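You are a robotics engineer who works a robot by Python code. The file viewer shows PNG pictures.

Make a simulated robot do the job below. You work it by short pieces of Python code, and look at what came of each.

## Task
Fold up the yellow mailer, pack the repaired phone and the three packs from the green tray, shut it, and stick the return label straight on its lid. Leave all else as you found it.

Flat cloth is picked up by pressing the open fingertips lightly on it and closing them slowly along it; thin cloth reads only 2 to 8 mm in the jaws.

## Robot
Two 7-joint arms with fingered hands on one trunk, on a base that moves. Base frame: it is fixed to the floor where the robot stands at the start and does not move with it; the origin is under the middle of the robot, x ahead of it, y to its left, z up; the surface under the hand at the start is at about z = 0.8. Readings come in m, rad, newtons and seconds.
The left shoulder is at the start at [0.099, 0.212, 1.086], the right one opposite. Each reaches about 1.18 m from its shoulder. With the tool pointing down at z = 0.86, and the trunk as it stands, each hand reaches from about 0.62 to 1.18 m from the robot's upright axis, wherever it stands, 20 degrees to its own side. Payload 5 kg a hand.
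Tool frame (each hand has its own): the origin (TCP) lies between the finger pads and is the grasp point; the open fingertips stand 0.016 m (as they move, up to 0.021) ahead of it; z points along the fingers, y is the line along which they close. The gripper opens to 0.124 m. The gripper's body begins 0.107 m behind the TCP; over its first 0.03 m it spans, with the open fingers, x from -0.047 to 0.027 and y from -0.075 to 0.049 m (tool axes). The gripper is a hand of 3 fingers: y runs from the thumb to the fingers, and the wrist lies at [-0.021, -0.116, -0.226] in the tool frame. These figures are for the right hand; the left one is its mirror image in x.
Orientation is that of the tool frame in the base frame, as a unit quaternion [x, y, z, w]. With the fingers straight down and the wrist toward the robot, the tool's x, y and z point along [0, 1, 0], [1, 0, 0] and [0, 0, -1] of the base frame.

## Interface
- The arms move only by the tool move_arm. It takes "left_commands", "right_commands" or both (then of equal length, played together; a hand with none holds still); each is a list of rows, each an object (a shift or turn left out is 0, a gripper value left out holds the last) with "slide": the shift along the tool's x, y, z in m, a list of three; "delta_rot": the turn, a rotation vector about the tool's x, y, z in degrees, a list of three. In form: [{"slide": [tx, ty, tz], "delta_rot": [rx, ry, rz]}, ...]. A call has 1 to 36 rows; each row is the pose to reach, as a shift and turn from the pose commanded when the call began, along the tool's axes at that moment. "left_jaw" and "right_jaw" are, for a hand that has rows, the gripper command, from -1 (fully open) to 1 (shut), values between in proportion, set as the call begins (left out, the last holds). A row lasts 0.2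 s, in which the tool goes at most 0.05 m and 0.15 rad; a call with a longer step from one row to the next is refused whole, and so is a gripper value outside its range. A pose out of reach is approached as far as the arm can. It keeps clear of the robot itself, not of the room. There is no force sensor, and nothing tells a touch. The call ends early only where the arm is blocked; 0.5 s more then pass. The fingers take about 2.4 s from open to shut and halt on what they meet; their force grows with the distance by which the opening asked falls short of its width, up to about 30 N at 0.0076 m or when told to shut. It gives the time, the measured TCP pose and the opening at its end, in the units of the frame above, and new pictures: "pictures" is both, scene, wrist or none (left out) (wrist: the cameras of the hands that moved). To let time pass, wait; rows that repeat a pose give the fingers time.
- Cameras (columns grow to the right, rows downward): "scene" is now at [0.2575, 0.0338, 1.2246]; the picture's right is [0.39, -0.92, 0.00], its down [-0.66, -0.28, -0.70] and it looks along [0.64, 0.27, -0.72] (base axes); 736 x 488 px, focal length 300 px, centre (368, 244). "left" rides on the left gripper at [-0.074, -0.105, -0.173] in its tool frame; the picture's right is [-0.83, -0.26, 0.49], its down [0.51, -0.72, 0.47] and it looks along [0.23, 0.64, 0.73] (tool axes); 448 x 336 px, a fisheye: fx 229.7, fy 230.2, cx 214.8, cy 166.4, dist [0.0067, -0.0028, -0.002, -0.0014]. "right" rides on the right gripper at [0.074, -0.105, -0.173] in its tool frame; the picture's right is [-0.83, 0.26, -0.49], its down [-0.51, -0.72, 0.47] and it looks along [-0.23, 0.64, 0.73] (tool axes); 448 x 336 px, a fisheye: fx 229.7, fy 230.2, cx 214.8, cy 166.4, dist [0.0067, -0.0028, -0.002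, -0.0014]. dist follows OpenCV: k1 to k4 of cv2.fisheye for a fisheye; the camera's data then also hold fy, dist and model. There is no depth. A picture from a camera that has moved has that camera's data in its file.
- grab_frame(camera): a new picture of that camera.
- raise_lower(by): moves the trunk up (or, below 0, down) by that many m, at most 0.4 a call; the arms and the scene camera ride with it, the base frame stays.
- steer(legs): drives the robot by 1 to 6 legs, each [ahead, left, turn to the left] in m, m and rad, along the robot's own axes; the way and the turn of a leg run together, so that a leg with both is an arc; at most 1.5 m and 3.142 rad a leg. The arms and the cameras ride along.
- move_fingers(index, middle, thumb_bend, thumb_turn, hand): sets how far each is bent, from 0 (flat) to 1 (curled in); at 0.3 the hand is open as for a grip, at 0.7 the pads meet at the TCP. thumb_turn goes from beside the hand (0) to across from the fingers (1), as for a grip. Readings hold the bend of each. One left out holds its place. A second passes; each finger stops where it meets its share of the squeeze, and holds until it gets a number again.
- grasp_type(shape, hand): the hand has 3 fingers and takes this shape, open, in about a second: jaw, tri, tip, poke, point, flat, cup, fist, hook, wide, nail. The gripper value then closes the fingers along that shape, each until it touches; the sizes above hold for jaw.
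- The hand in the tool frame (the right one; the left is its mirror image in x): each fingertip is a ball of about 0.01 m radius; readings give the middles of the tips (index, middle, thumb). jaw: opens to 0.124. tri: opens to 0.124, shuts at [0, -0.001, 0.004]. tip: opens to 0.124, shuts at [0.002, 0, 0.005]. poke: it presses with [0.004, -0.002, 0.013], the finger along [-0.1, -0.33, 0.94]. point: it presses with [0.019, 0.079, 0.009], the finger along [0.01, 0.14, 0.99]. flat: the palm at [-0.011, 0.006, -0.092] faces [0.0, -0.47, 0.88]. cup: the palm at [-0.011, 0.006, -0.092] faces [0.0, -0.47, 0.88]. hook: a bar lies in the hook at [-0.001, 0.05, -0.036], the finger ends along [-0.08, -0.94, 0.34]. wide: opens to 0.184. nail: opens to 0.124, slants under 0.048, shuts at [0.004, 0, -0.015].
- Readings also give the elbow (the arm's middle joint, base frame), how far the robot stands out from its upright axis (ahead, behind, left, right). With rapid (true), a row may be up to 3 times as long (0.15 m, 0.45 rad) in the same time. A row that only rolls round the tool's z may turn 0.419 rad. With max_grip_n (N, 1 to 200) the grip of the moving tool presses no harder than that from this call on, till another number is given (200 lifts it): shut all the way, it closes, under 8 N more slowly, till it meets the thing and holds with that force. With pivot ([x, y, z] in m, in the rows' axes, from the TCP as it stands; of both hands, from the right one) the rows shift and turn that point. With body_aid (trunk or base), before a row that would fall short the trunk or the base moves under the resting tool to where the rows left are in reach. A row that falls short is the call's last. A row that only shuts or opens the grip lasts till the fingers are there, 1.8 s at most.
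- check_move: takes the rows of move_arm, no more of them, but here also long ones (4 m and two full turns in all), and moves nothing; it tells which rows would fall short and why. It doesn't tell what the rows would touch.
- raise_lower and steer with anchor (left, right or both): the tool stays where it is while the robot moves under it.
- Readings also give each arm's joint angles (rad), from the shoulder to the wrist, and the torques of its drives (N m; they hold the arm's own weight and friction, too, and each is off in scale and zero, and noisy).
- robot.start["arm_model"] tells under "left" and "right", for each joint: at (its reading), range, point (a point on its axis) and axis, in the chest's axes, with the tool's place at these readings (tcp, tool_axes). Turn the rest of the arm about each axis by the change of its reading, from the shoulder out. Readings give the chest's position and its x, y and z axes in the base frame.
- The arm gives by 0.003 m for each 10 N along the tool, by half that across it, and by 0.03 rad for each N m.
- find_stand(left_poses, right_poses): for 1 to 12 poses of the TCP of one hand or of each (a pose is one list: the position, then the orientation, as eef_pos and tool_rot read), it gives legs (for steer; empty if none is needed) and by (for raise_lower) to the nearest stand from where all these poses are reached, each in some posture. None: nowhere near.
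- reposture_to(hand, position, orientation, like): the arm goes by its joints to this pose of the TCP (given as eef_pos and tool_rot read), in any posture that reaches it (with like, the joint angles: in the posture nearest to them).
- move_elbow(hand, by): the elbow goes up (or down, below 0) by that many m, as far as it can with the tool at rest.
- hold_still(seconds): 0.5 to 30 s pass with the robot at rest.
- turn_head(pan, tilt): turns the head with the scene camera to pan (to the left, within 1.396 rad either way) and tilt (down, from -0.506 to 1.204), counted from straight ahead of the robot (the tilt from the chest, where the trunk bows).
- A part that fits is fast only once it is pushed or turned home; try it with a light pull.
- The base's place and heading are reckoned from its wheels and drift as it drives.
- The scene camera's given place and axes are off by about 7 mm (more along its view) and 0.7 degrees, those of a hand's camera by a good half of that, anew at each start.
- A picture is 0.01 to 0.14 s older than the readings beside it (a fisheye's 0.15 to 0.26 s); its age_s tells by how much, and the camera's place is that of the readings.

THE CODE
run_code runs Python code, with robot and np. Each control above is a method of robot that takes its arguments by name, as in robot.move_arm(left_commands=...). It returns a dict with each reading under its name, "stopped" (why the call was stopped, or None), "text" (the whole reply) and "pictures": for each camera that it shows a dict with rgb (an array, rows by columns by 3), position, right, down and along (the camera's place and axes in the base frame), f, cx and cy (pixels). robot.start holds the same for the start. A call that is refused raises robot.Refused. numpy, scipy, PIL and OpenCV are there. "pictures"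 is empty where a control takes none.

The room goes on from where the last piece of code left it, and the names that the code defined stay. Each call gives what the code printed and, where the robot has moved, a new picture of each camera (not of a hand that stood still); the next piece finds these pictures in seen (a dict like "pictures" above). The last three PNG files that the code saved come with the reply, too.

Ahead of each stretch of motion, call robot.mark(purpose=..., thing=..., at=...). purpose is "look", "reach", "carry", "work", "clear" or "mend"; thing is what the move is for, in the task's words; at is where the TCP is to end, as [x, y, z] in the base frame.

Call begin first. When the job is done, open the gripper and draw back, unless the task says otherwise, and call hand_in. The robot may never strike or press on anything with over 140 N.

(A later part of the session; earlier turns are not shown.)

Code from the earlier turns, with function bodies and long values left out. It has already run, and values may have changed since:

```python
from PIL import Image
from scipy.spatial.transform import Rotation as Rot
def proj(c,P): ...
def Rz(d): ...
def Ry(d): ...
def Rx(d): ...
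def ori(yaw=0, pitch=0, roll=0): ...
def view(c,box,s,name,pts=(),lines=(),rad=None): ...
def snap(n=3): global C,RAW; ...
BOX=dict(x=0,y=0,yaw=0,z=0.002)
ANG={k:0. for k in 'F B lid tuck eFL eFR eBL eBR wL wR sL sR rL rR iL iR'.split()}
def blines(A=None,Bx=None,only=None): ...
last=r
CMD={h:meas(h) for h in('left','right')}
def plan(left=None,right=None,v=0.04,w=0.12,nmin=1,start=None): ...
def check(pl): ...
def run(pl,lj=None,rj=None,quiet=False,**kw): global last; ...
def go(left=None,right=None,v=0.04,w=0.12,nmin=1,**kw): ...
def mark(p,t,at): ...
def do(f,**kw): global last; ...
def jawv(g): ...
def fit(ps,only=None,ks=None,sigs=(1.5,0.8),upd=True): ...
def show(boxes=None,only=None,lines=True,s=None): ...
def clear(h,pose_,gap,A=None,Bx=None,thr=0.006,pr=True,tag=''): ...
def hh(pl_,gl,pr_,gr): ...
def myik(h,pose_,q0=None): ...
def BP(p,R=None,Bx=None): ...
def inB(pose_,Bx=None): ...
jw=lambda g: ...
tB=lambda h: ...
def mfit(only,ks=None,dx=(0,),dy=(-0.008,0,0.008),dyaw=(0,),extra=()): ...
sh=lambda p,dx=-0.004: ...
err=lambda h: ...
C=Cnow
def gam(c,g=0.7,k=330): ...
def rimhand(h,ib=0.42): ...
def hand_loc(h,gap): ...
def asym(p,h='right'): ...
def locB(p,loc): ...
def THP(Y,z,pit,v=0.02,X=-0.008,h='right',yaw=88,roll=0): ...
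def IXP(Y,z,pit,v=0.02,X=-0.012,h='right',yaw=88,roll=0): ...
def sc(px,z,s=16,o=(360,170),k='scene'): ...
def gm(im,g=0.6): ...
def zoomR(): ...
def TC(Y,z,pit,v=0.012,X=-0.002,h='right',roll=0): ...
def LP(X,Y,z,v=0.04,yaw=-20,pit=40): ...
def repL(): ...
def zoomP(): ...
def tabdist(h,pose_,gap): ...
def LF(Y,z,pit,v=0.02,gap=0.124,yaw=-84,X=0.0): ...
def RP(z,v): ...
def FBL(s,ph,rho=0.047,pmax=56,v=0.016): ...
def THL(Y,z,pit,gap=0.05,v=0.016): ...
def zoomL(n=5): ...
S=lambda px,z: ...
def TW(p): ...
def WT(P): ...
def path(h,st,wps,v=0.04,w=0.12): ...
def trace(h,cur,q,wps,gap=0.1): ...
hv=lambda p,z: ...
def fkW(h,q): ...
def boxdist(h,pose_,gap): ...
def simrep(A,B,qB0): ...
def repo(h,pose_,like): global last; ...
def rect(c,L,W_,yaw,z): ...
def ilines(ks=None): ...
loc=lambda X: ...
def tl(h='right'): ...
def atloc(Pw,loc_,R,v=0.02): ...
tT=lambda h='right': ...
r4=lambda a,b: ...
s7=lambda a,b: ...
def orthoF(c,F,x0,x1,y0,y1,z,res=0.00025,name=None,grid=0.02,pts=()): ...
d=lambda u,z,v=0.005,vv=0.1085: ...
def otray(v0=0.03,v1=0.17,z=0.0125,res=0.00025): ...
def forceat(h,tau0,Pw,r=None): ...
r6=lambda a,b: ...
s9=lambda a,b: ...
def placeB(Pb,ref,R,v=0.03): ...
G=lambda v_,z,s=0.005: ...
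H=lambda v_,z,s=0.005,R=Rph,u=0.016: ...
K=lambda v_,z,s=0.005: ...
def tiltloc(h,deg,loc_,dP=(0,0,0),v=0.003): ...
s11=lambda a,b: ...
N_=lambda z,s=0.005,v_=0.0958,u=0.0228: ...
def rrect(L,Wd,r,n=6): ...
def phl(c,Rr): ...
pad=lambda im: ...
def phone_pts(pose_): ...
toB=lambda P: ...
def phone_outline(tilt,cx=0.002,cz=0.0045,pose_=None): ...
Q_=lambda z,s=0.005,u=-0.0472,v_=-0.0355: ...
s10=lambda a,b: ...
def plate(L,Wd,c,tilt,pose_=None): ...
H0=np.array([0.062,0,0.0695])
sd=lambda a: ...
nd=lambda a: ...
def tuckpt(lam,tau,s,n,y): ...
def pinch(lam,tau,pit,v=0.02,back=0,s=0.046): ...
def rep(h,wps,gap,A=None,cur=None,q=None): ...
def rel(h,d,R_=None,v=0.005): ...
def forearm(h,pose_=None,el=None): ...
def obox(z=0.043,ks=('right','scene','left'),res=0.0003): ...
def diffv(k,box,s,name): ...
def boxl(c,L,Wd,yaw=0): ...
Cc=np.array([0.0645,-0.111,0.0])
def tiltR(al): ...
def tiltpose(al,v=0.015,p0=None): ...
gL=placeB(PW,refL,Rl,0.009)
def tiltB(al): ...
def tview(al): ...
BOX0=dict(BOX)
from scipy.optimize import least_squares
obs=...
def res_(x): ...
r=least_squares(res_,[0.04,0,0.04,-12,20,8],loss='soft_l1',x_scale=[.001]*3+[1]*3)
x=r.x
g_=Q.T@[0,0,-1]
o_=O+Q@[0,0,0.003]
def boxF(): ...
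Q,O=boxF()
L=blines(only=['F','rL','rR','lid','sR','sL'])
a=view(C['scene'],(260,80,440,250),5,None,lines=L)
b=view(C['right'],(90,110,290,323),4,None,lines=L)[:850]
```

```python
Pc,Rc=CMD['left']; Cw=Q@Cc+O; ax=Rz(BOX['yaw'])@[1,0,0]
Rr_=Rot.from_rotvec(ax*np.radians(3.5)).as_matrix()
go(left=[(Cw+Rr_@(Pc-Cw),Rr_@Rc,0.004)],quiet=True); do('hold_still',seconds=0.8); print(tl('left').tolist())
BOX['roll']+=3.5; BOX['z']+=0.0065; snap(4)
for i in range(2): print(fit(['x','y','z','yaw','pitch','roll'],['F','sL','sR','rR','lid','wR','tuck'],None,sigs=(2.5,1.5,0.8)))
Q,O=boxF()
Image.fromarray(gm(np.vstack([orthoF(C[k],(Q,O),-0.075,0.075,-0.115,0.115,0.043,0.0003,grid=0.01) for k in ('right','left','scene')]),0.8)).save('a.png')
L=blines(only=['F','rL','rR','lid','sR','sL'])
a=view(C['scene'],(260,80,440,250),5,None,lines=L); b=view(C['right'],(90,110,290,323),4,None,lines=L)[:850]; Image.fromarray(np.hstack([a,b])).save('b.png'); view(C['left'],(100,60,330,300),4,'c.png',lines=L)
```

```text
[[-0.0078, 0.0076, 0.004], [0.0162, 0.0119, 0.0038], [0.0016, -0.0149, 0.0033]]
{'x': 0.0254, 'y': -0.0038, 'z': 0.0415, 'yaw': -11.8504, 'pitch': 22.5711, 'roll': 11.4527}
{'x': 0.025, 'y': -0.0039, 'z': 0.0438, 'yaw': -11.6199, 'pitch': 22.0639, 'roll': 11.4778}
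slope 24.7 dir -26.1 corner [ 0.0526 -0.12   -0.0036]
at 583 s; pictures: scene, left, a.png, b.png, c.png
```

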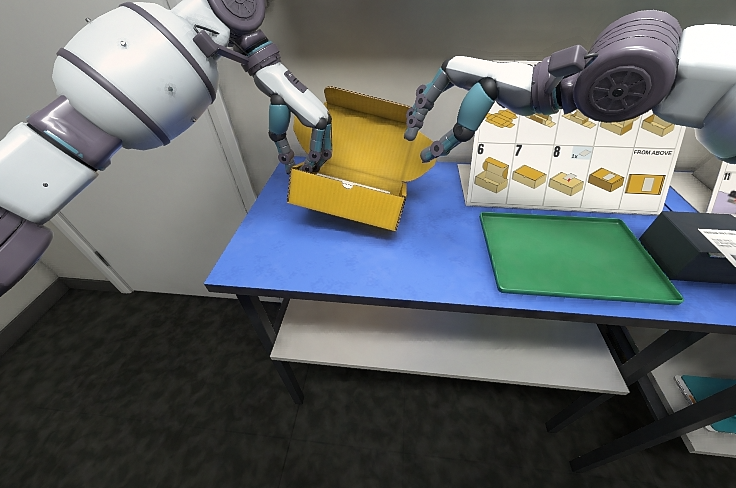

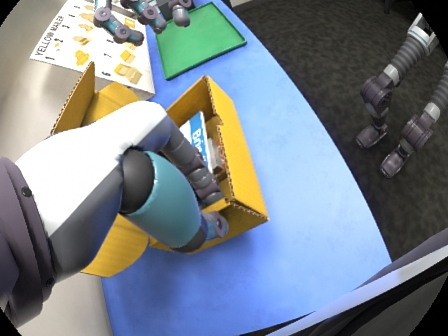

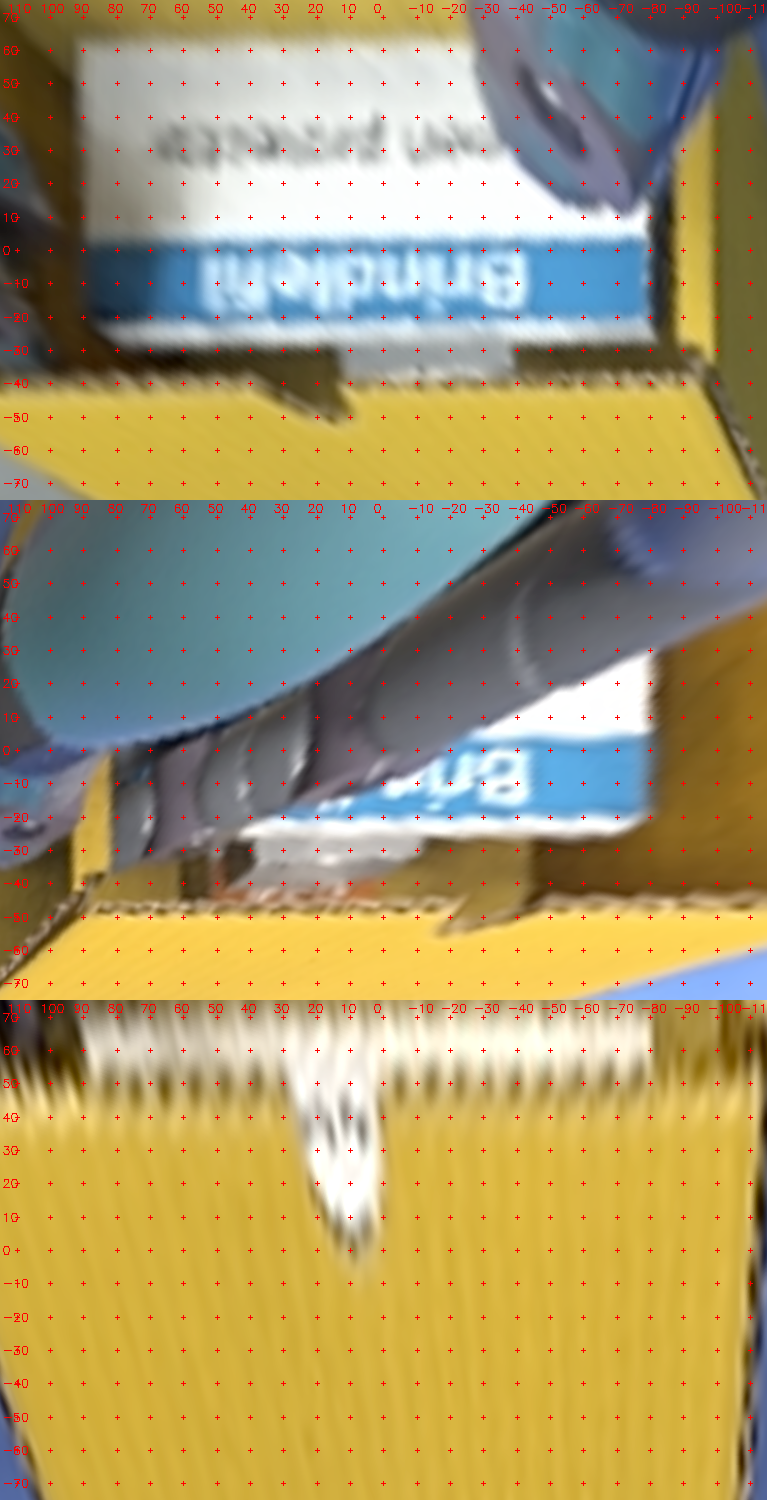

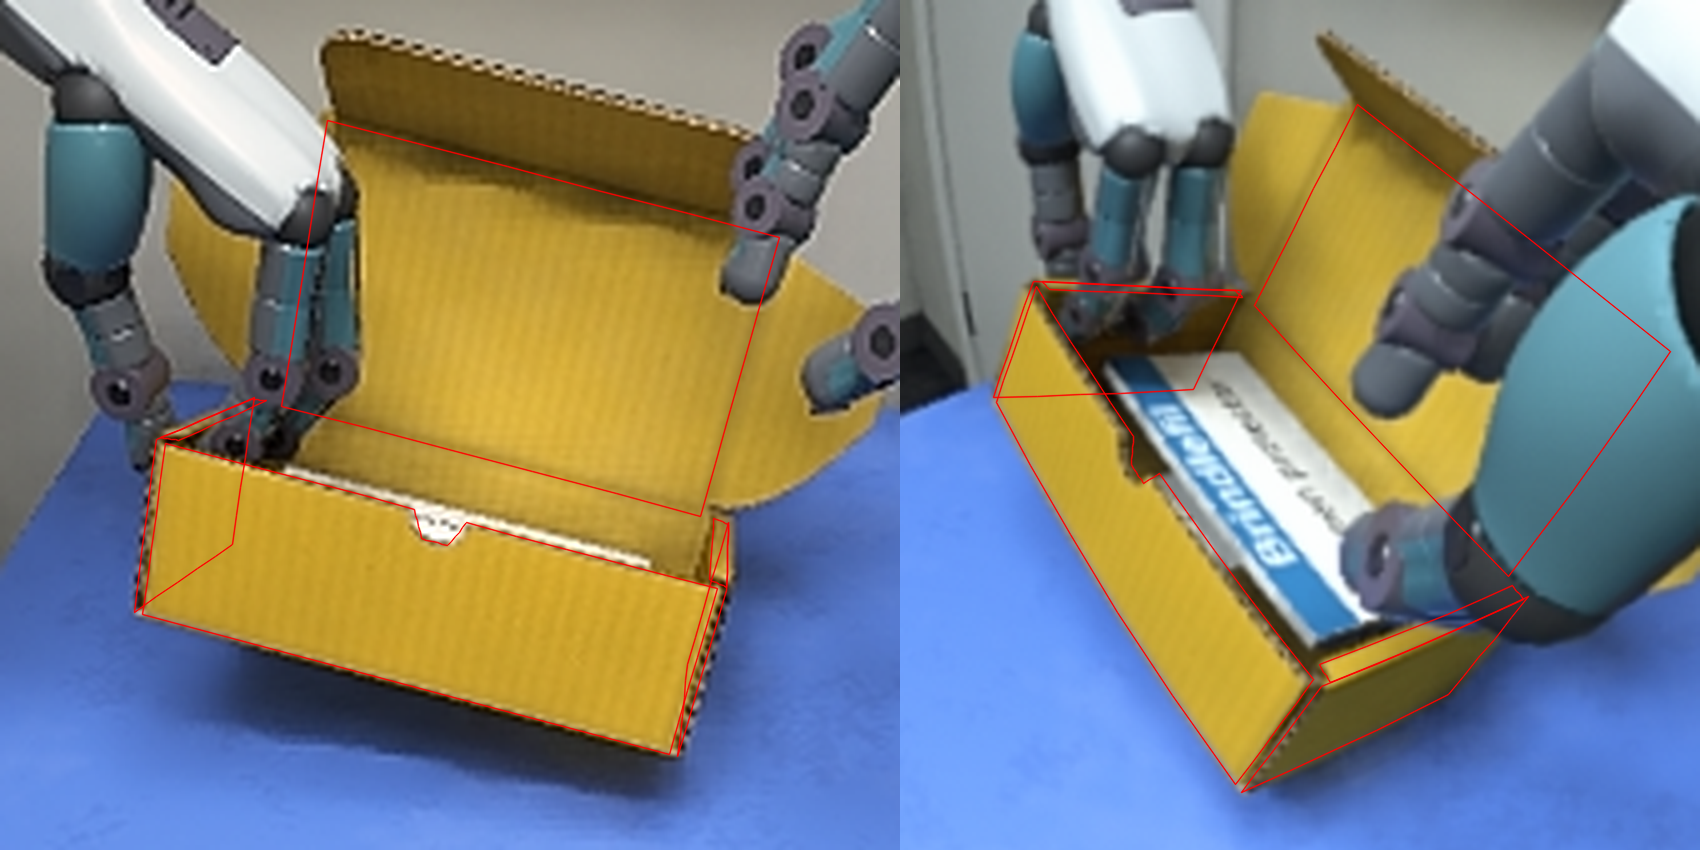

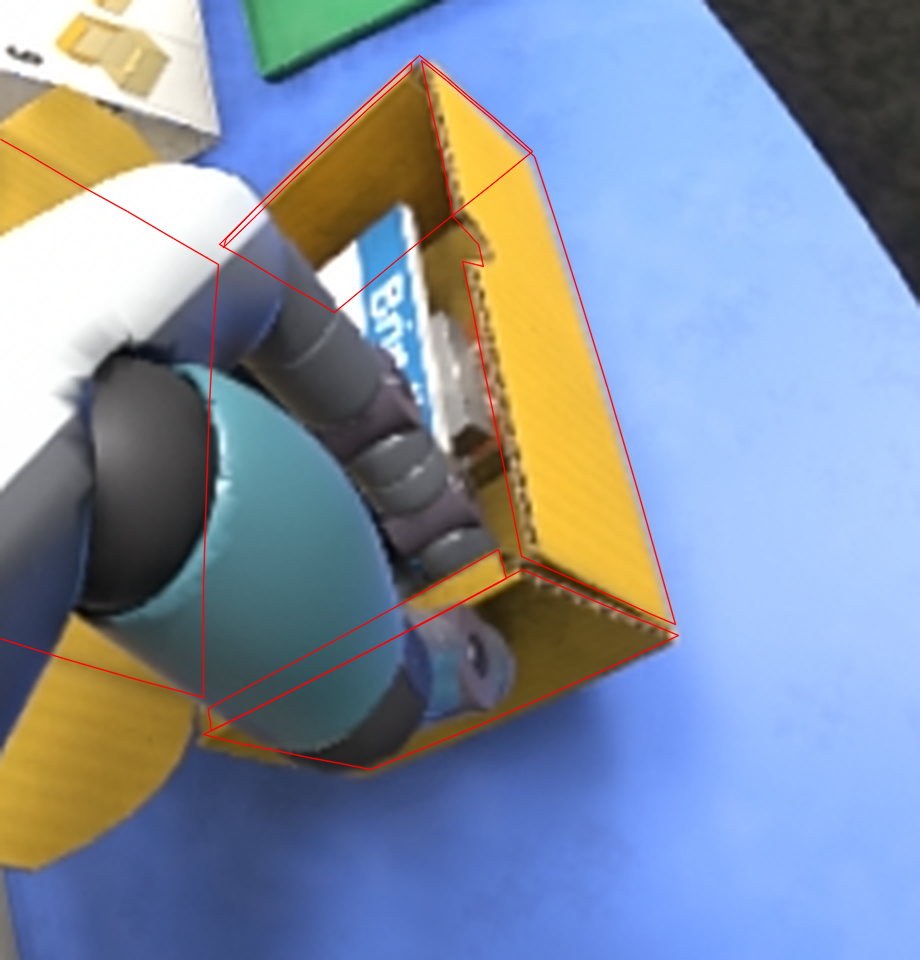

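```python
BOX.update(BOX0)
mark('mend','yellow mailer (set it down level)',gL[0])
go(left=[tiltpose(a,0.012) for a in (18,12,7)]+[tiltpose(3,0.007),tiltpose(0,0.004)],w=0.06,quiet=True); print((err('left')*1000).round(1),tB('left').tolist())
mark('clear','yellow mailer',gL[0]+[0,0.03,0.06])
go(left=[gL],lj=jawv(0.03),quiet=True,nmin=2); print((err('left')*1000).round(1),tB('left').tolist())
snap(4)
print(mfit(['F','B','lid','tuck','wL','wR','sL','sR','rL','rR'],None,dx=(-0.008,0),dy=(0,),dyaw=(-6,-3,0),extra=['lid']))
obox(); L=blines(only=['F','rL','rR','lid','sR','sL','tuck','wL','wR'])
a=view(C['scene'],(260,100,440,270),5,None,lines=L); b=view(C['right'],(90,110,290,323),4,None,lines=L)[:850]; Image.fromarray(np.hstack([a,b])).save('b.png'); view(C['left'],(60,60,330,300),4,'c.png',lines=L)
```

```text
[ 0.6 -0.1 -0. ] [[-0.0362, 0.0975, 0.0586], [-0.0133, 0.0954, 0.0643], [-0.0291, 0.1191, 0.0619]]
[ 0.6 -1.3 -1.3] [[-0.0362, 0.0809, 0.0574], [-0.014, 0.0804, 0.0633], [-0.0299, 0.131, 0.0589]]
[(1038.1, {'x': 0.027, 'y': -0.0008, 'yaw': -8.8192, 'lid': -0.2667}), (1035.4, {'x': 0.0274, 'y': -0.001, 'yaw': -8.7593, 'lid': -0.0413}), (1034.2, {'x': 0.0264, 'y': -0.0011, 'yaw': -8.9481, 'lid': -0.5887})]
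at 587 s; pictures: scene, left, a.png, b.png, c.png
```

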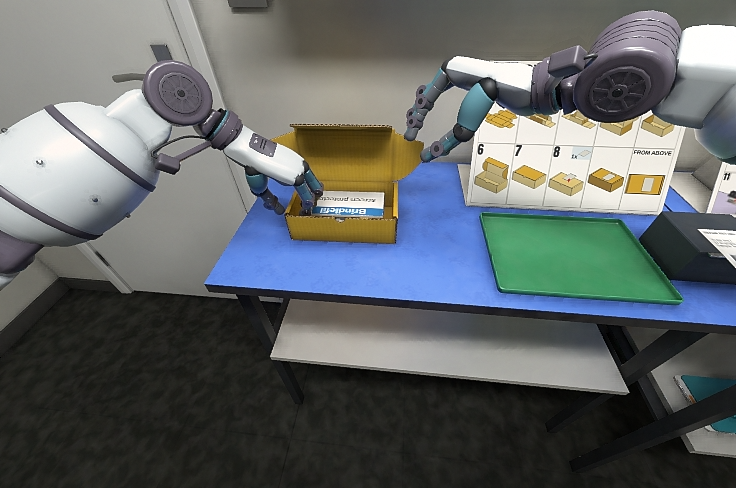

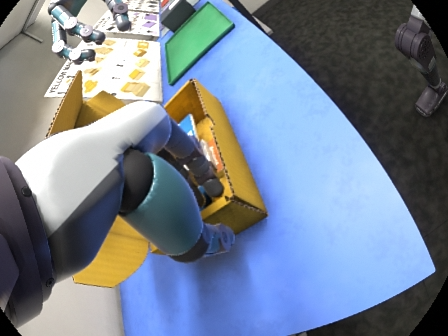

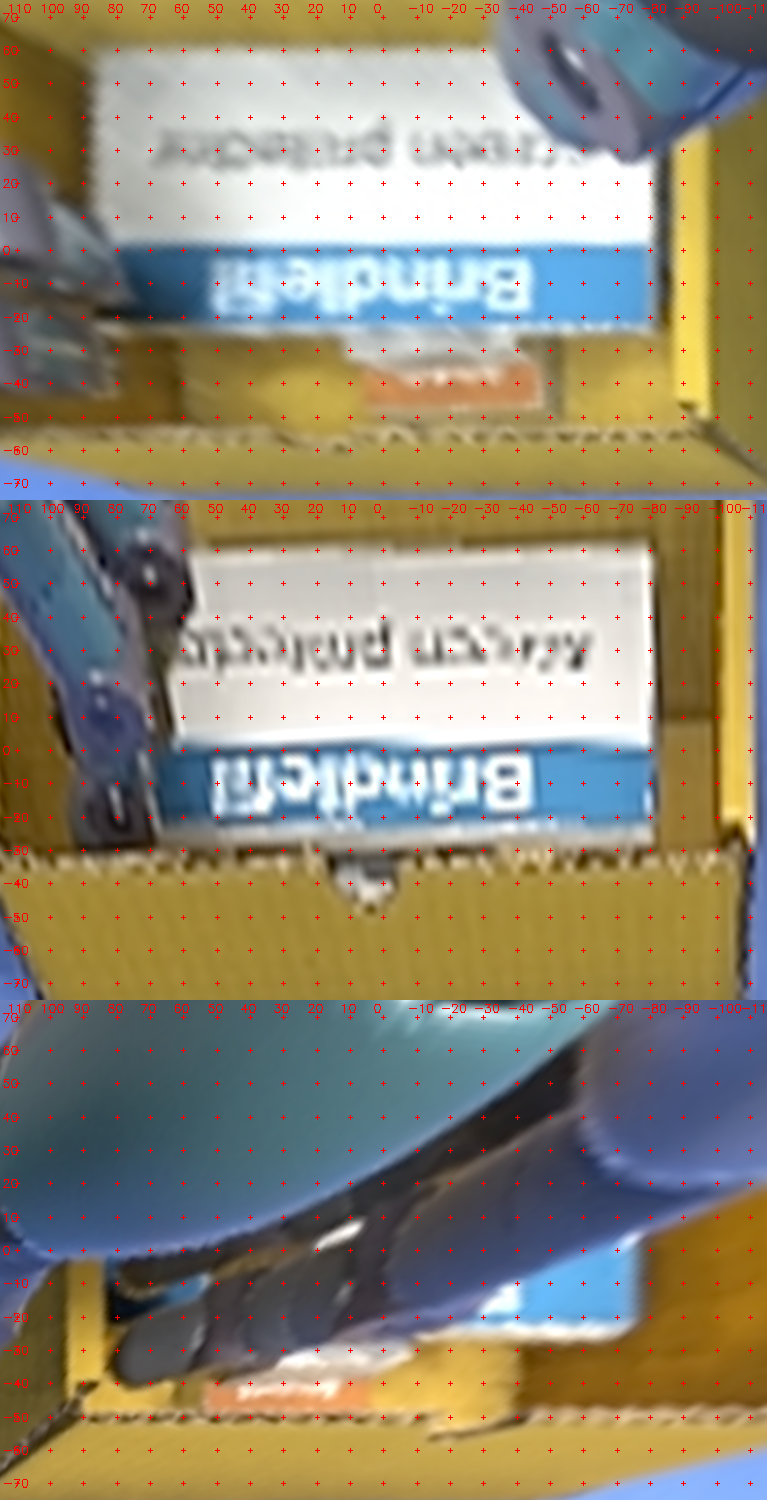

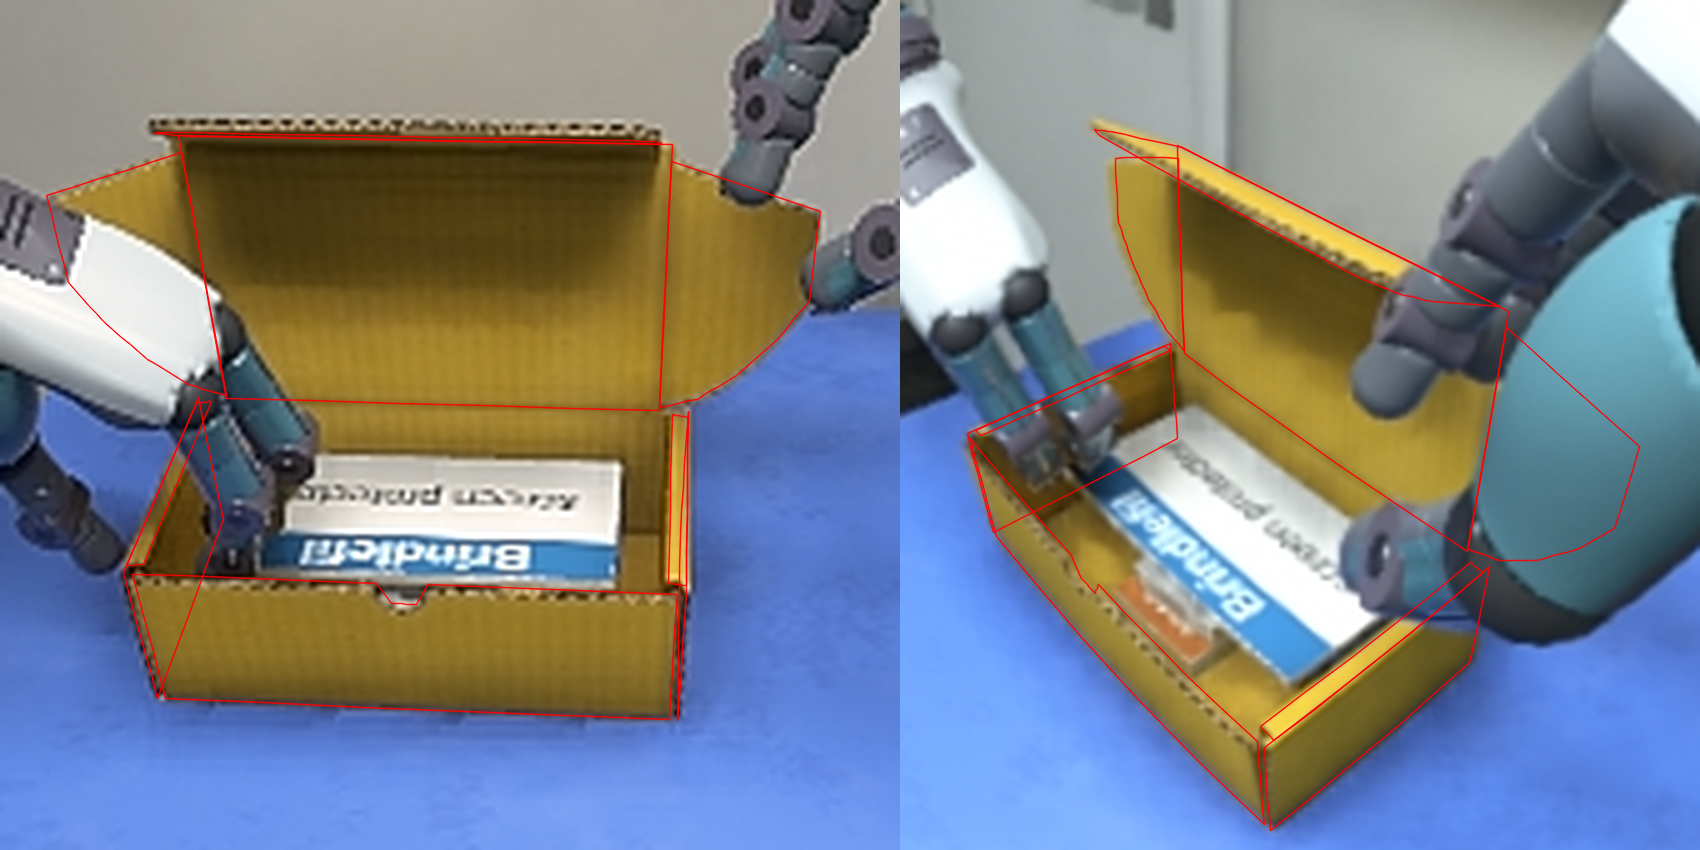

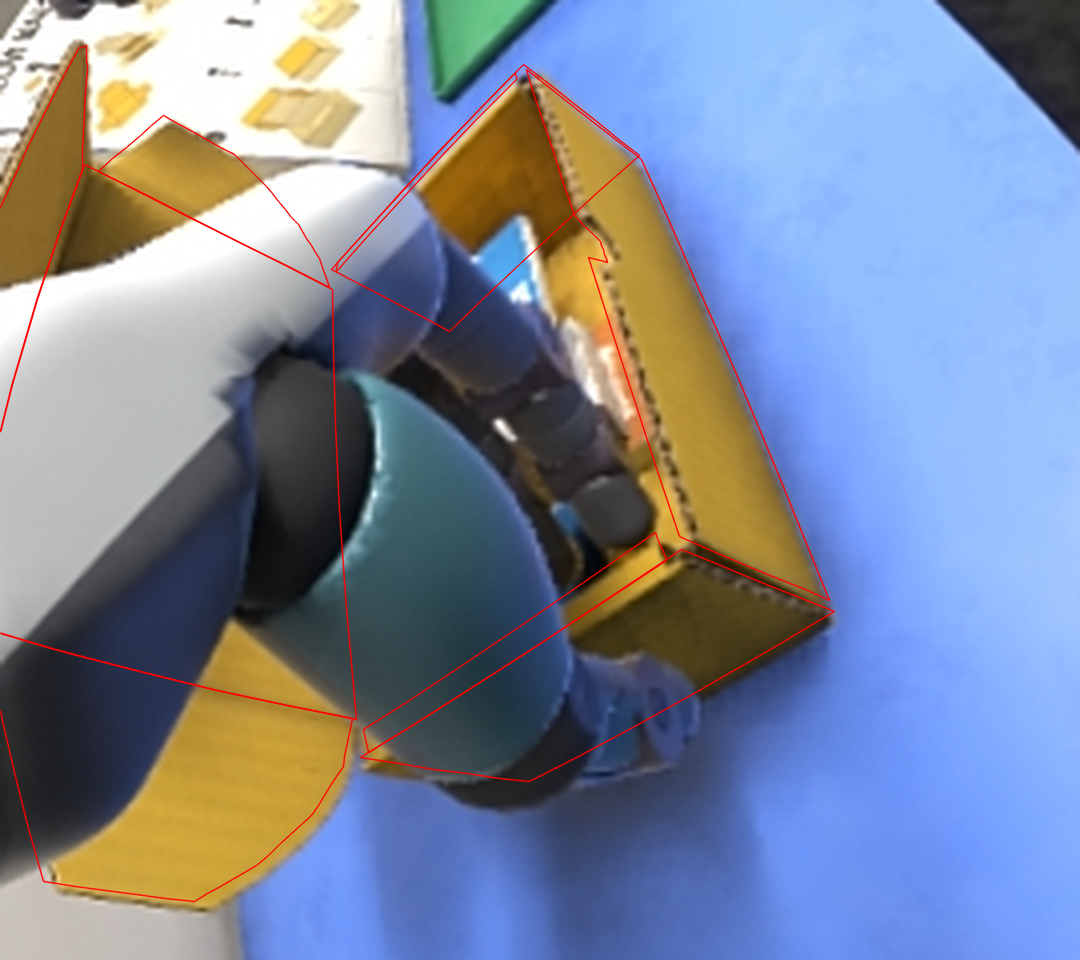

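```python
ANG['lid']=0; ANG['tuck']=62
GW=0.047
THL=np.array([0,-(GW/2+0.0103),0.003])
def thumbpt(sg,lam,th,s,d,o=0.0135):
    t=np.radians(th); return H0+s*sd(lam)+(-d*np.sin(t)+o*np.cos(t))*nd(lam)+[0,sg*(0.096+d*np.cos(t)+o*np.sin(t)),0]
def lpose(h,lam,th,s,d,yaw,pit,roll=0,v=0.008,o=0.0135):
    sg=1 if h=='left' else -1
    return placeB(thumbpt(sg,lam,th,s,d,o),THL,ori(-sg*yaw,pit,-sg*roll),v)
def lidc(p,lam): q=np.array(p)-H0; return np.array([q@sd(lam),q@nd(lam),q[1]]).round(4)
def tipsof(h,p):
    sg=1 if h=='right' else -1; Pb,Rb_=inB(p[:2]); y=GW/2+0.0103
    return [Pb+Rb_@np.array(t) for t in ([sg*0.0085,y,0.0045],[-sg*0.016,y,0.0045],[0,-y,0.003])]
SW=[(0,0,.068,.047,72,8),(7,6,.068,.047,70,7),(14,14,.068,.046,67,5),(20,26,.068,.045,62,2),(22,42,.068,.044,55,0),(21,60,.069,.042,47,-2),(20,78,.070,.040,39,-3),(21,96,.072,.039,34,-2),(32,97,.077,.039,34,7),(45,97,.083,.038,34,17)]
for h in('left','right'):
    print(h); W_=[lpose(h,*s) for s in SW]
    pre=lpose(h,0,0,.068,.047,72,8,o=0.024); q=myik(h,pre[:2])[0]
    cur,q=rep(h,W_,GW,A=[{'lid':s[0],'wL':s[1],'wR':s[1]} for s in SW],cur=pre[:2],q=q)
    for s,p in zip(SW,W_): print(s[:2],[lidc(t,s[0]).tolist() for t in tipsof(h,p)[:2]])
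print([hh(lpose('left',*s)[:2],GW,lpose('right',*s)[:2],GW) for s in SW])
```

```text
left
[0.086 0.112 0.145] [ 1.92  0.54 -0.9   1.26  1.73 -1.43 -0.79] 0.0002 [-0.24  0.43  0.19] poster 0.332 ['th3-wL(out) -7'] top 0.398 low 0.125
[0.074 0.113 0.145] [ 1.91  0.57 -0.91  1.33  1.71 -1.41 -0.72] 0 [-0.25  0.44  0.19] poster 0.334 ['th3-wL(out) -3'] top 0.400 low 0.125
[0.061 0.113 0.142] [ 1.91  0.6  -0.92  1.4   1.67 -1.39 -0.63] 0 [-0.26  0.45  0.19] poster 0.337 ['th3-wL(out) -2'] top 0.402 low 0.123
[0.047 0.113 0.135] [ 1.91  0.63 -0.95  1.48  1.61 -1.38 -0.5 ] 0 [-0.27  0.47  0.19] poster 0.339 ['ix3-lid(out) 3', 'th3-wL(out) -2'] top 0.402 low 0.118
[0.038 0.11  0.128] [ 1.91  0.65 -0.98  1.55  1.53 -1.35 -0.33] 0 [-0.27  0.48  0.19] poster 0.338 ['ix3-lid(out) -3', 'th3-wL(out) -2'] top 0.401 low 0.113
[0.033 0.104 0.125] [ 1.92  0.66 -1.01  1.61  1.44 -1.35 -0.14] 0 [-0.27  0.48  0.2 ] poster 0.333 ['ix3-lid(out) -7', 'th3-wL(out) -1'] top 0.400 low 0.110
[0.03  0.096 0.124] [ 1.93  0.66 -1.04  1.65  1.35 -1.35  0.05] 0 [-0.27  0.48  0.2 ] poster 0.329 ['ix3-lid(out) -7', 'th3-wL(out) -1'] top 0.401 low 0.108
[0.027 0.086 0.124] [ 1.92  0.67 -1.04  1.7   1.28 -1.34  0.17] 0 [-0.27  0.48  0.2 ] poster 0.324 ['ix3-lid(out) -7', 'th1-tuck(out) 4', 'th3-wL(out) -0'] top 0.400 low 0.109
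[0.014 0.086 0.121] [ 1.84  0.75 -1.    1.82  1.23 -1.19  0.2 ] 0 [-0.31  0.51  0.18] poster 0.327 ['ix3-lid(out) -7', 'th3-wL(out) -0'] top 0.388 low 0.101
[0.002 0.087 0.113] [ 1.73  0.83 -0.95  1.93  1.16 -0.99  0.23] 0 [-0.34  0.54  0.15] poster 0.332 ['ix3-lid(out) -5', 'th3-wL(out) -1'] top 0.359 low 0.088
(0, 0) [[0.0759, 0.0262, 0.0765], [0.0759, 0.0495, 0.0841]]
(7, 6) [[0.0729, 0.0242, 0.078], [0.0701, 0.0471, 0.0864]]
(14, 14) [[0.0678, 0.021, 0.0785], [0.0623, 0.0429, 0.088]]
(20, 26) [[0.0605, 0.0155, 0.0787], [0.0531, 0.0358, 0.0902]]
(22, 42) [[0.0547, 0.0095, 0.0775], [0.0472, 0.0281, 0.0915]]
(21, 60) [[0.0511, 0.0062, 0.0735], [0.0447, 0.0229, 0.0902]]
(20, 78) [[0.0492, 0.0062, 0.0685], [0.0439, 0.0207, 0.0875]]
(21, 96) [[0.05, 0.0062, 0.0606], [0.0451, 0.019, 0.0809]]
(32, 97) [[0.0557, 0.0065, 0.06], [0.0484, 0.0181, 0.0803]]
(45, 97) [[0.0612, 0.0084, 0.0613], [0.0515, 0.0181, 0.0816]]
right
[ 0.086 -0.112  0.145] [ 2.35  0.82 -1.65  1.57  1.99 -0.86 -0.46] 0.0002 [-0.3  -0.54  0.34] poster 0.118 ['th3-wR(out) -7'] top 0.398 low 0.125
[ 0.074 -0.113  0.145] [ 2.37  0.84 -1.68  1.63  1.94 -0.85 -0.37] 0 [-0.3  -0.55  0.35] poster 0.128 ['th3-wR(out) -3'] top 0.400 low 0.125
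[ 0.061 -0.113  0.142] [ 2.41  0.85 -1.72  1.68  1.87 -0.84 -0.24] 0 [-0.31 -0.55  0.36] poster 0.141 ['th3-wR(out) -2'] top 0.402 low 0.123
[ 0.047 -0.113  0.135] [ 2.46  0.84 -1.78  1.73  1.77 -0.85 -0.06] 0.0001 [-0.31 -0.55  0.37] poster 0.152 ['ix3-lid(out) 3', 'th3-wR(out) -2'] top 0.402 low 0.118
[ 0.038 -0.11   0.128] [ 2.5   0.83 -1.83  1.78  1.66 -0.85  0.17] 0.0001 [-0.31 -0.55  0.38] poster 0.161 ['ix3-lid(out) -3', 'th3-wR(out) -2'] top 0.401 low 0.113
[ 0.033 -0.104  0.125] [ 2.53  0.8  -1.88  1.81  1.55 -0.88  0.4 ] 0.0001 [-0.3  -0.54  0.4 ] poster 0.171 ['ix3-lid(out) -7', 'th3-wR(out) -1'] top 0.400 low 0.110
[ 0.03  -0.096  0.124] [ 2.56  0.77 -1.91  1.83  1.46 -0.92  0.62] 0 [-0.3  -0.53  0.41] poster 0.182 ['ix3-lid(out) -7', 'th3-wR(out) -1'] top 0.401 low 0.108
[ 0.027 -0.086  0.124] [ 2.57  0.75 -1.92  1.86  1.38 -0.94  0.79] 0 [-0.29 -0.52  0.41] poster 0.193 ['ix3-lid(out) -7', 'th1-tuck(out) 4', 'th3-wR(out) -0'] top 0.400 low 0.109
[ 0.014 -0.086  0.121] [ 2.56  0.83 -1.92  1.99  1.14 -0.86  0.96] 0.0002 [-0.31 -0.55  0.4 ] poster 0.198 ['ix3-lid(out) -7', 'th3-wR(out) -0'] top 0.388 low 0.101
[ 0.002 -0.087  0.113] [ 2.49  0.9  -1.9   2.12  0.81 -0.81  1.17] 0.0002 [-0.33 -0.57  0.37] poster 0.202 ['ix3-lid(out) -5', 'th3-wR(out) -1'] top 0.359 low 0.088
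(0, 0) [[0.0759, 0.0262, -0.0765], [0.0759, 0.0495, -0.0841]]
(7, 6) [[0.0729, 0.0242, -0.078], [0.0701, 0.0471, -0.0864]]
(14, 14) [[0.0678, 0.021, -0.0785], [0.0623, 0.0429, -0.088]]
(20, 26) [[0.0605, 0.0155, -0.0787], [0.0531, 0.0358, -0.0902]]
(22, 42) [[0.0547, 0.0095, -0.0775], [0.0472, 0.0281, -0.0915]]
(21, 60) [[0.0511, 0.0062, -0.0735], [0.0447, 0.0229, -0.0902]]
(20, 78) [[0.0492, 0.0062, -0.0685], [0.0439, 0.0207, -0.0875]]
(21, 96) [[0.05, 0.0062, -0.0606], [0.0451, 0.019, -0.0809]]
(32, 97) [[0.0557, 0.0065, -0.06], [0.0484, 0.0181, -0.0803]]
(45, 97) [[0.0612, 0.0084, -0.0613], [0.0515, 0.0181, -0.0816]]
[('ix2', 'ix2', 0.105), ('ix2', 'ix2', 0.107), ('ix2', 'ix2', 0.106), ('ix2', 'ix2', 0.103), ('ix2', 'ix2', 0.101), ('ix2', 'ix2', 0.095), ('ix2', 'ix2', 0.088), ('ix2', 'ix2', 0.076), ('ix2', 'ix2', 0.082), ('ix3', 'ix3', 0.092)]
at 587 s; pictures: none, as the robot has not moved
```

```python
GW=0.058; THL=np.array([0,-(GW/2+0.0103),0.003])
SW=[(0,0,.068,.046,79,8),(7,6,.068,.046,75,7),(14,14,.068,.046,69,5),(20,26,.068,.045,61,2),(22,42,.068,.044,52,0),(21,60,.069,.042,43,-2),(20,78,.070,.040,36,-3),(21,96,.072,.039,33,-2),(32,97,.077,.039,34,6),(45,97,.083,.038,36,15)]
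for h in('left',):
    W_=[lpose(h,*s) for s in SW]
    for s,p in zip(SW,W_): print(s[:2],[lidc(t,s[0]).tolist() for t in tipsof(h,p)[:2]],clear(h,p[:2],GW,{'lid':s[0],'wL':s[1],'wR':s[1]},pr=False))
preL=lpose('left',0,0,.068,.046,79,8,v=0.012,o=0.026); preR=lpose('right',0,0,.068,.046,79,8,v=0.012,o=0.026)
wL0=[(*BP([-0.032,0.108,0.098],ori(-90,0,12)),0.018)]
wL_=[(*BP([-0.012,0.175,0.145],ori(-88,4,8)),0.035),(*BP([0.03,0.225,0.165],ori(-85,8,4)),0.03),(*BP([0.085,0.215,0.168],ori(-82,8,0)),0.03),(*BP([0.106,0.16,0.158],ori(-80,8,0)),0.028),preL]
wR0=[(*BP([-0.03,-0.155,0.213],ori(35,19,26)),0.03)]
wR_=[(*BP([0.005,-0.185,0.212],ori(52,14,14)),0.03),(*BP([0.05,-0.19,0.212],ori(68,10,5)),0.03),(*BP([0.095,-0.16,0.2],ori(77,8,0)),0.03),(*BP([0.102,-0.125,0.168],ori(79,8,0)),0.025),preR]
cur,q=rep('left',wL0,0.03); rep('left',wL_,GW,cur=cur,q=q); rep('right',wR0+wR_,GW);
```

```text
(0, 0) [[0.0775, 0.02, 0.0638], [0.0775, 0.0441, 0.0684]] ['th2-wL(out) -5']
(7, 6) [[0.0746, 0.0215, 0.0654], [0.0717, 0.045, 0.0718]] ['th3-wL(out) -2']
(14, 14) [[0.0683, 0.0228, 0.0676], [0.0628, 0.045, 0.0764]] ['th3-wL(out) -2']
(20, 26) [[0.0587, 0.0217, 0.0695], [0.0513, 0.0418, 0.0814]] ['th3-wL(out) -2']
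(22, 42) [[0.051, 0.0187, 0.0706], [0.0438, 0.0366, 0.0856]] ['ix3-lid(out) 6', 'th3-wL(out) -2']
(21, 60) [[0.0465, 0.017, 0.0689], [0.0406, 0.0326, 0.0869]] ['ix3-lid(out) 4', 'th3-wL(out) -1']
(20, 78) [[0.0447, 0.0167, 0.0646], [0.0398, 0.0302, 0.0844]] ['ix3-lid(out) 4', 'th3-wL(out) -1']
(21, 96) [[0.0461, 0.0154, 0.0555], [0.0413, 0.0279, 0.076]] ['ix3-lid(out) 3', 'th1-tuck(out) 1', 'th3-wL(out) -0']
(32, 97) [[0.0508, 0.0142, 0.0538], [0.0436, 0.0259, 0.0741]] ['ix3-lid(out) 1', 'th3-wL(out) -0']
(45, 97) [[0.0562, 0.0141, 0.053], [0.0461, 0.0243, 0.0729]] ['ix3-lid(out) 1', 'th3-wL(out) -0']
[-0.032  0.108  0.098] [ 1.79  0.73 -0.92  1.7   1.69 -1.41 -0.94] 0 [-0.3   0.5   0.16] poster 0.343 (0.008, 'iL-ix3') top 0.368 low 0.082
[-0.012  0.175  0.145] [ 1.85  0.74 -0.86  1.53  1.82 -1.52 -1.01] 0 [-0.3   0.51  0.18] poster 0.365 (0.019, 'tuck-palm') top 0.408 low 0.127
[0.03  0.225 0.165] [ 1.91  0.69 -0.85  1.27  1.88 -1.6  -1.08] 0.0001 [-0.28  0.49  0.2 ] poster 0.423 (0.021, 'wL-md2') top 0.419 low 0.144
[0.085 0.215 0.168] [ 2.    0.55 -0.89  1.02  1.85 -1.65 -1.11] 0.0002 [-0.24  0.44  0.23] poster 0.431 (0.014, 'wL-ix3') top 0.421 low 0.147
[0.106 0.16  0.158] [ 2.    0.49 -0.91  1.02  1.81 -1.57 -1.04] 0 [-0.23  0.41  0.22] poster 0.374 (0.015, 'wL-ix3') top 0.417 low 0.137
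[0.095 0.104 0.146] [ 1.96  0.48 -0.92  1.15  1.79 -1.49 -0.93] 0 [-0.23  0.41  0.21] poster 0.32 (0.007, 'wL-th2') top 0.408 low 0.125
[-0.03  -0.155  0.213] [ 2.47  1.19 -1.73  2.06  1.68 -0.54  0.52] 0.0001 [-0.44 -0.65  0.34] poster 0.198 (0.028, 'tuck-ix3') top 0.404 low 0.185
[ 0.005 -0.185  0.212] [ 2.44  1.11 -1.66  1.86  1.97 -0.77 -0.03] 0.0001 [-0.41 -0.63  0.35] poster 0.17 (0.037, 'tuck-ix3') top 0.437 low 0.187
[ 0.05  -0.19   0.212] [ 2.41  0.99 -1.61  1.65  2.09 -0.96 -0.43] 0.0001 [-0.36 -0.6   0.35] poster 0.135 (0.038, 'wR-ix3') top 0.457 low 0.190
[ 0.095 -0.16   0.2  ] [ 2.38  0.85 -1.59  1.49  2.11 -1.03 -0.64] 0.0001 [-0.31 -0.55  0.35] poster 0.106 (0.028, 'wR-ix3') top 0.455 low 0.179
[ 0.102 -0.125  0.168] [ 2.33  0.79 -1.59  1.45  2.11 -1.   -0.67] 0 [-0.29 -0.53  0.34] poster 0.105 (0.018, 'wR-th3') top 0.437 low 0.147
[ 0.095 -0.104  0.146] [ 2.31  0.78 -1.61  1.48  2.09 -0.95 -0.64] 0.0002 [-0.28 -0.53  0.33] poster 0.106 (0.007, 'wR-th2') top 0.413 low 0.125
at 587 s; pictures: none, as the robot has not moved
```

```python
wR_=[(*BP([0.005,-0.195,0.195],ori(52,14,14)),0.03),(*BP([0.055,-0.21,0.182],ori(68,10,5)),0.03),(*BP([0.10,-0.17,0.17],ori(77,8,0)),0.03),preR]
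rep('right',wR0+wR_,GW)
mark('clear','yellow mailer',wL0[0][0])
go(left=wL0,right=wR0,quiet=True)
mark('reach','lid wings of the mailer',preL[0])
pl=plan(left=wL_,right=wR_,w=0.11); print(len(pl['left'])); check(pl)
run(pl,lj=jawv(GW),rj=jawv(GW),max_grip_n=200); do('hold_still',seconds=0.5)
print([lidc(t,0).tolist() for t in tB('left')],[lidc(t,0).tolist() for t in tB('right')])
snap(3); print(fit(['x','y','yaw','lid'],['F','lid','tuck','wL','wR','sL','sR','rL','rR']))
show(boxes={'scene':(200,40,500,270),'left':(60,60,380,336),'right':(60,60,380,336)},only=['lid','tuck','F','wL','wR'])
```

```text
[-0.03  -0.155  0.213] [ 2.47  1.19 -1.73  2.06  1.68 -0.54  0.52] 0.0001 [-0.44 -0.65  0.34] poster 0.198 (0.028, 'tuck-ix3') top 0.404 low 0.185
[ 0.005 -0.195  0.195] [ 2.42  1.13 -1.67  1.87  1.98 -0.76 -0.06] 0.0001 [-0.41 -0.64  0.34] poster 0.157 (0.034, 'wR-md3') top 0.420 low 0.170
[ 0.055 -0.21   0.182] [ 2.37  1.02 -1.62  1.65  2.1  -0.95 -0.48] 0.0001 [-0.37 -0.61  0.34] poster 0.111 (0.017, 'wR-ix3') top 0.427 low 0.160
[ 0.1  -0.17  0.17] [ 2.34  0.87 -1.6   1.48  2.11 -1.   -0.67] 0 [-0.31 -0.56  0.34] poster 0.084 (0.01, 'wR-ix3') top 0.425 low 0.149
[ 0.095 -0.104  0.146] [ 2.32  0.78 -1.62  1.48  2.09 -0.94 -0.64] 0.0001 [-0.28 -0.53  0.33] poster 0.091 (0.007, 'wR-th2') top 0.419 low 0.125
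14
every row is in reach
left fingertips at the last pose, as now bent (base frame): [[0.743, 0.64, 0.944], [0.764, 0.65, 0.945], [0.728, 0.688, 0.938]]
right fingertips at the last pose, as now bent (base frame): [[0.782, 0.474, 0.943], [0.804, 0.499, 0.946], [0.797, 0.434, 0.938]]
left tcp [0.1382 0.0863 0.1456] err mm [ 1.  -1.2 -0.3] rot err deg [-0.2  0.1  0.2] gap 0.0545 bend [0.51, 0.51, 0.52, 1.0]
   tips [[0.1322, 0.0471, 0.1466], [0.156, 0.0486, 0.1458], [0.1362, 0.125, 0.1362]] q [ 1.96  0.48 -0.91  1.15  1.78 -1.5  -0.92] tau [37.52, 3.31, 17.54, 9.72, 1.47, 0.71, 0.41] elbow [-0.23  0.4   0.2 ]
right tcp [ 0.1047 -0.1194  0.1452] err mm [-0.5 -1.  -0.7] rot err deg [-0.1 -0.4 -0. ] gap 0.0554 bend [0.51, 0.51, 0.52, 1.0]
   tips [[0.1099, -0.0811, 0.1456], [0.1327, -0.0882, 0.1463], [0.0919, -0.1571, 0.1354]] q [ 2.33  0.78 -1.62  1.48  2.09 -0.94 -0.64] tau [43.82, -0.42, 19.19, -1.07, 1.01, 1.19, -0.1] elbow [-0.28 -0.52  0.33]
[[0.0768, 0.0346, 0.064], [0.076, 0.0578, 0.0692], [0.0664, 0.0266, 0.1416]] [[0.076, 0.032, -0.0664], [0.0767, 0.0557, -0.0699], [0.0658, 0.026, -0.1443]]
{'x': 0.0261, 'y': 0.0005, 'yaw': -8.0831, 'lid': 0.22}
at 592 s; pictures: scene, right, left, a.png, b.png, c.png
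```

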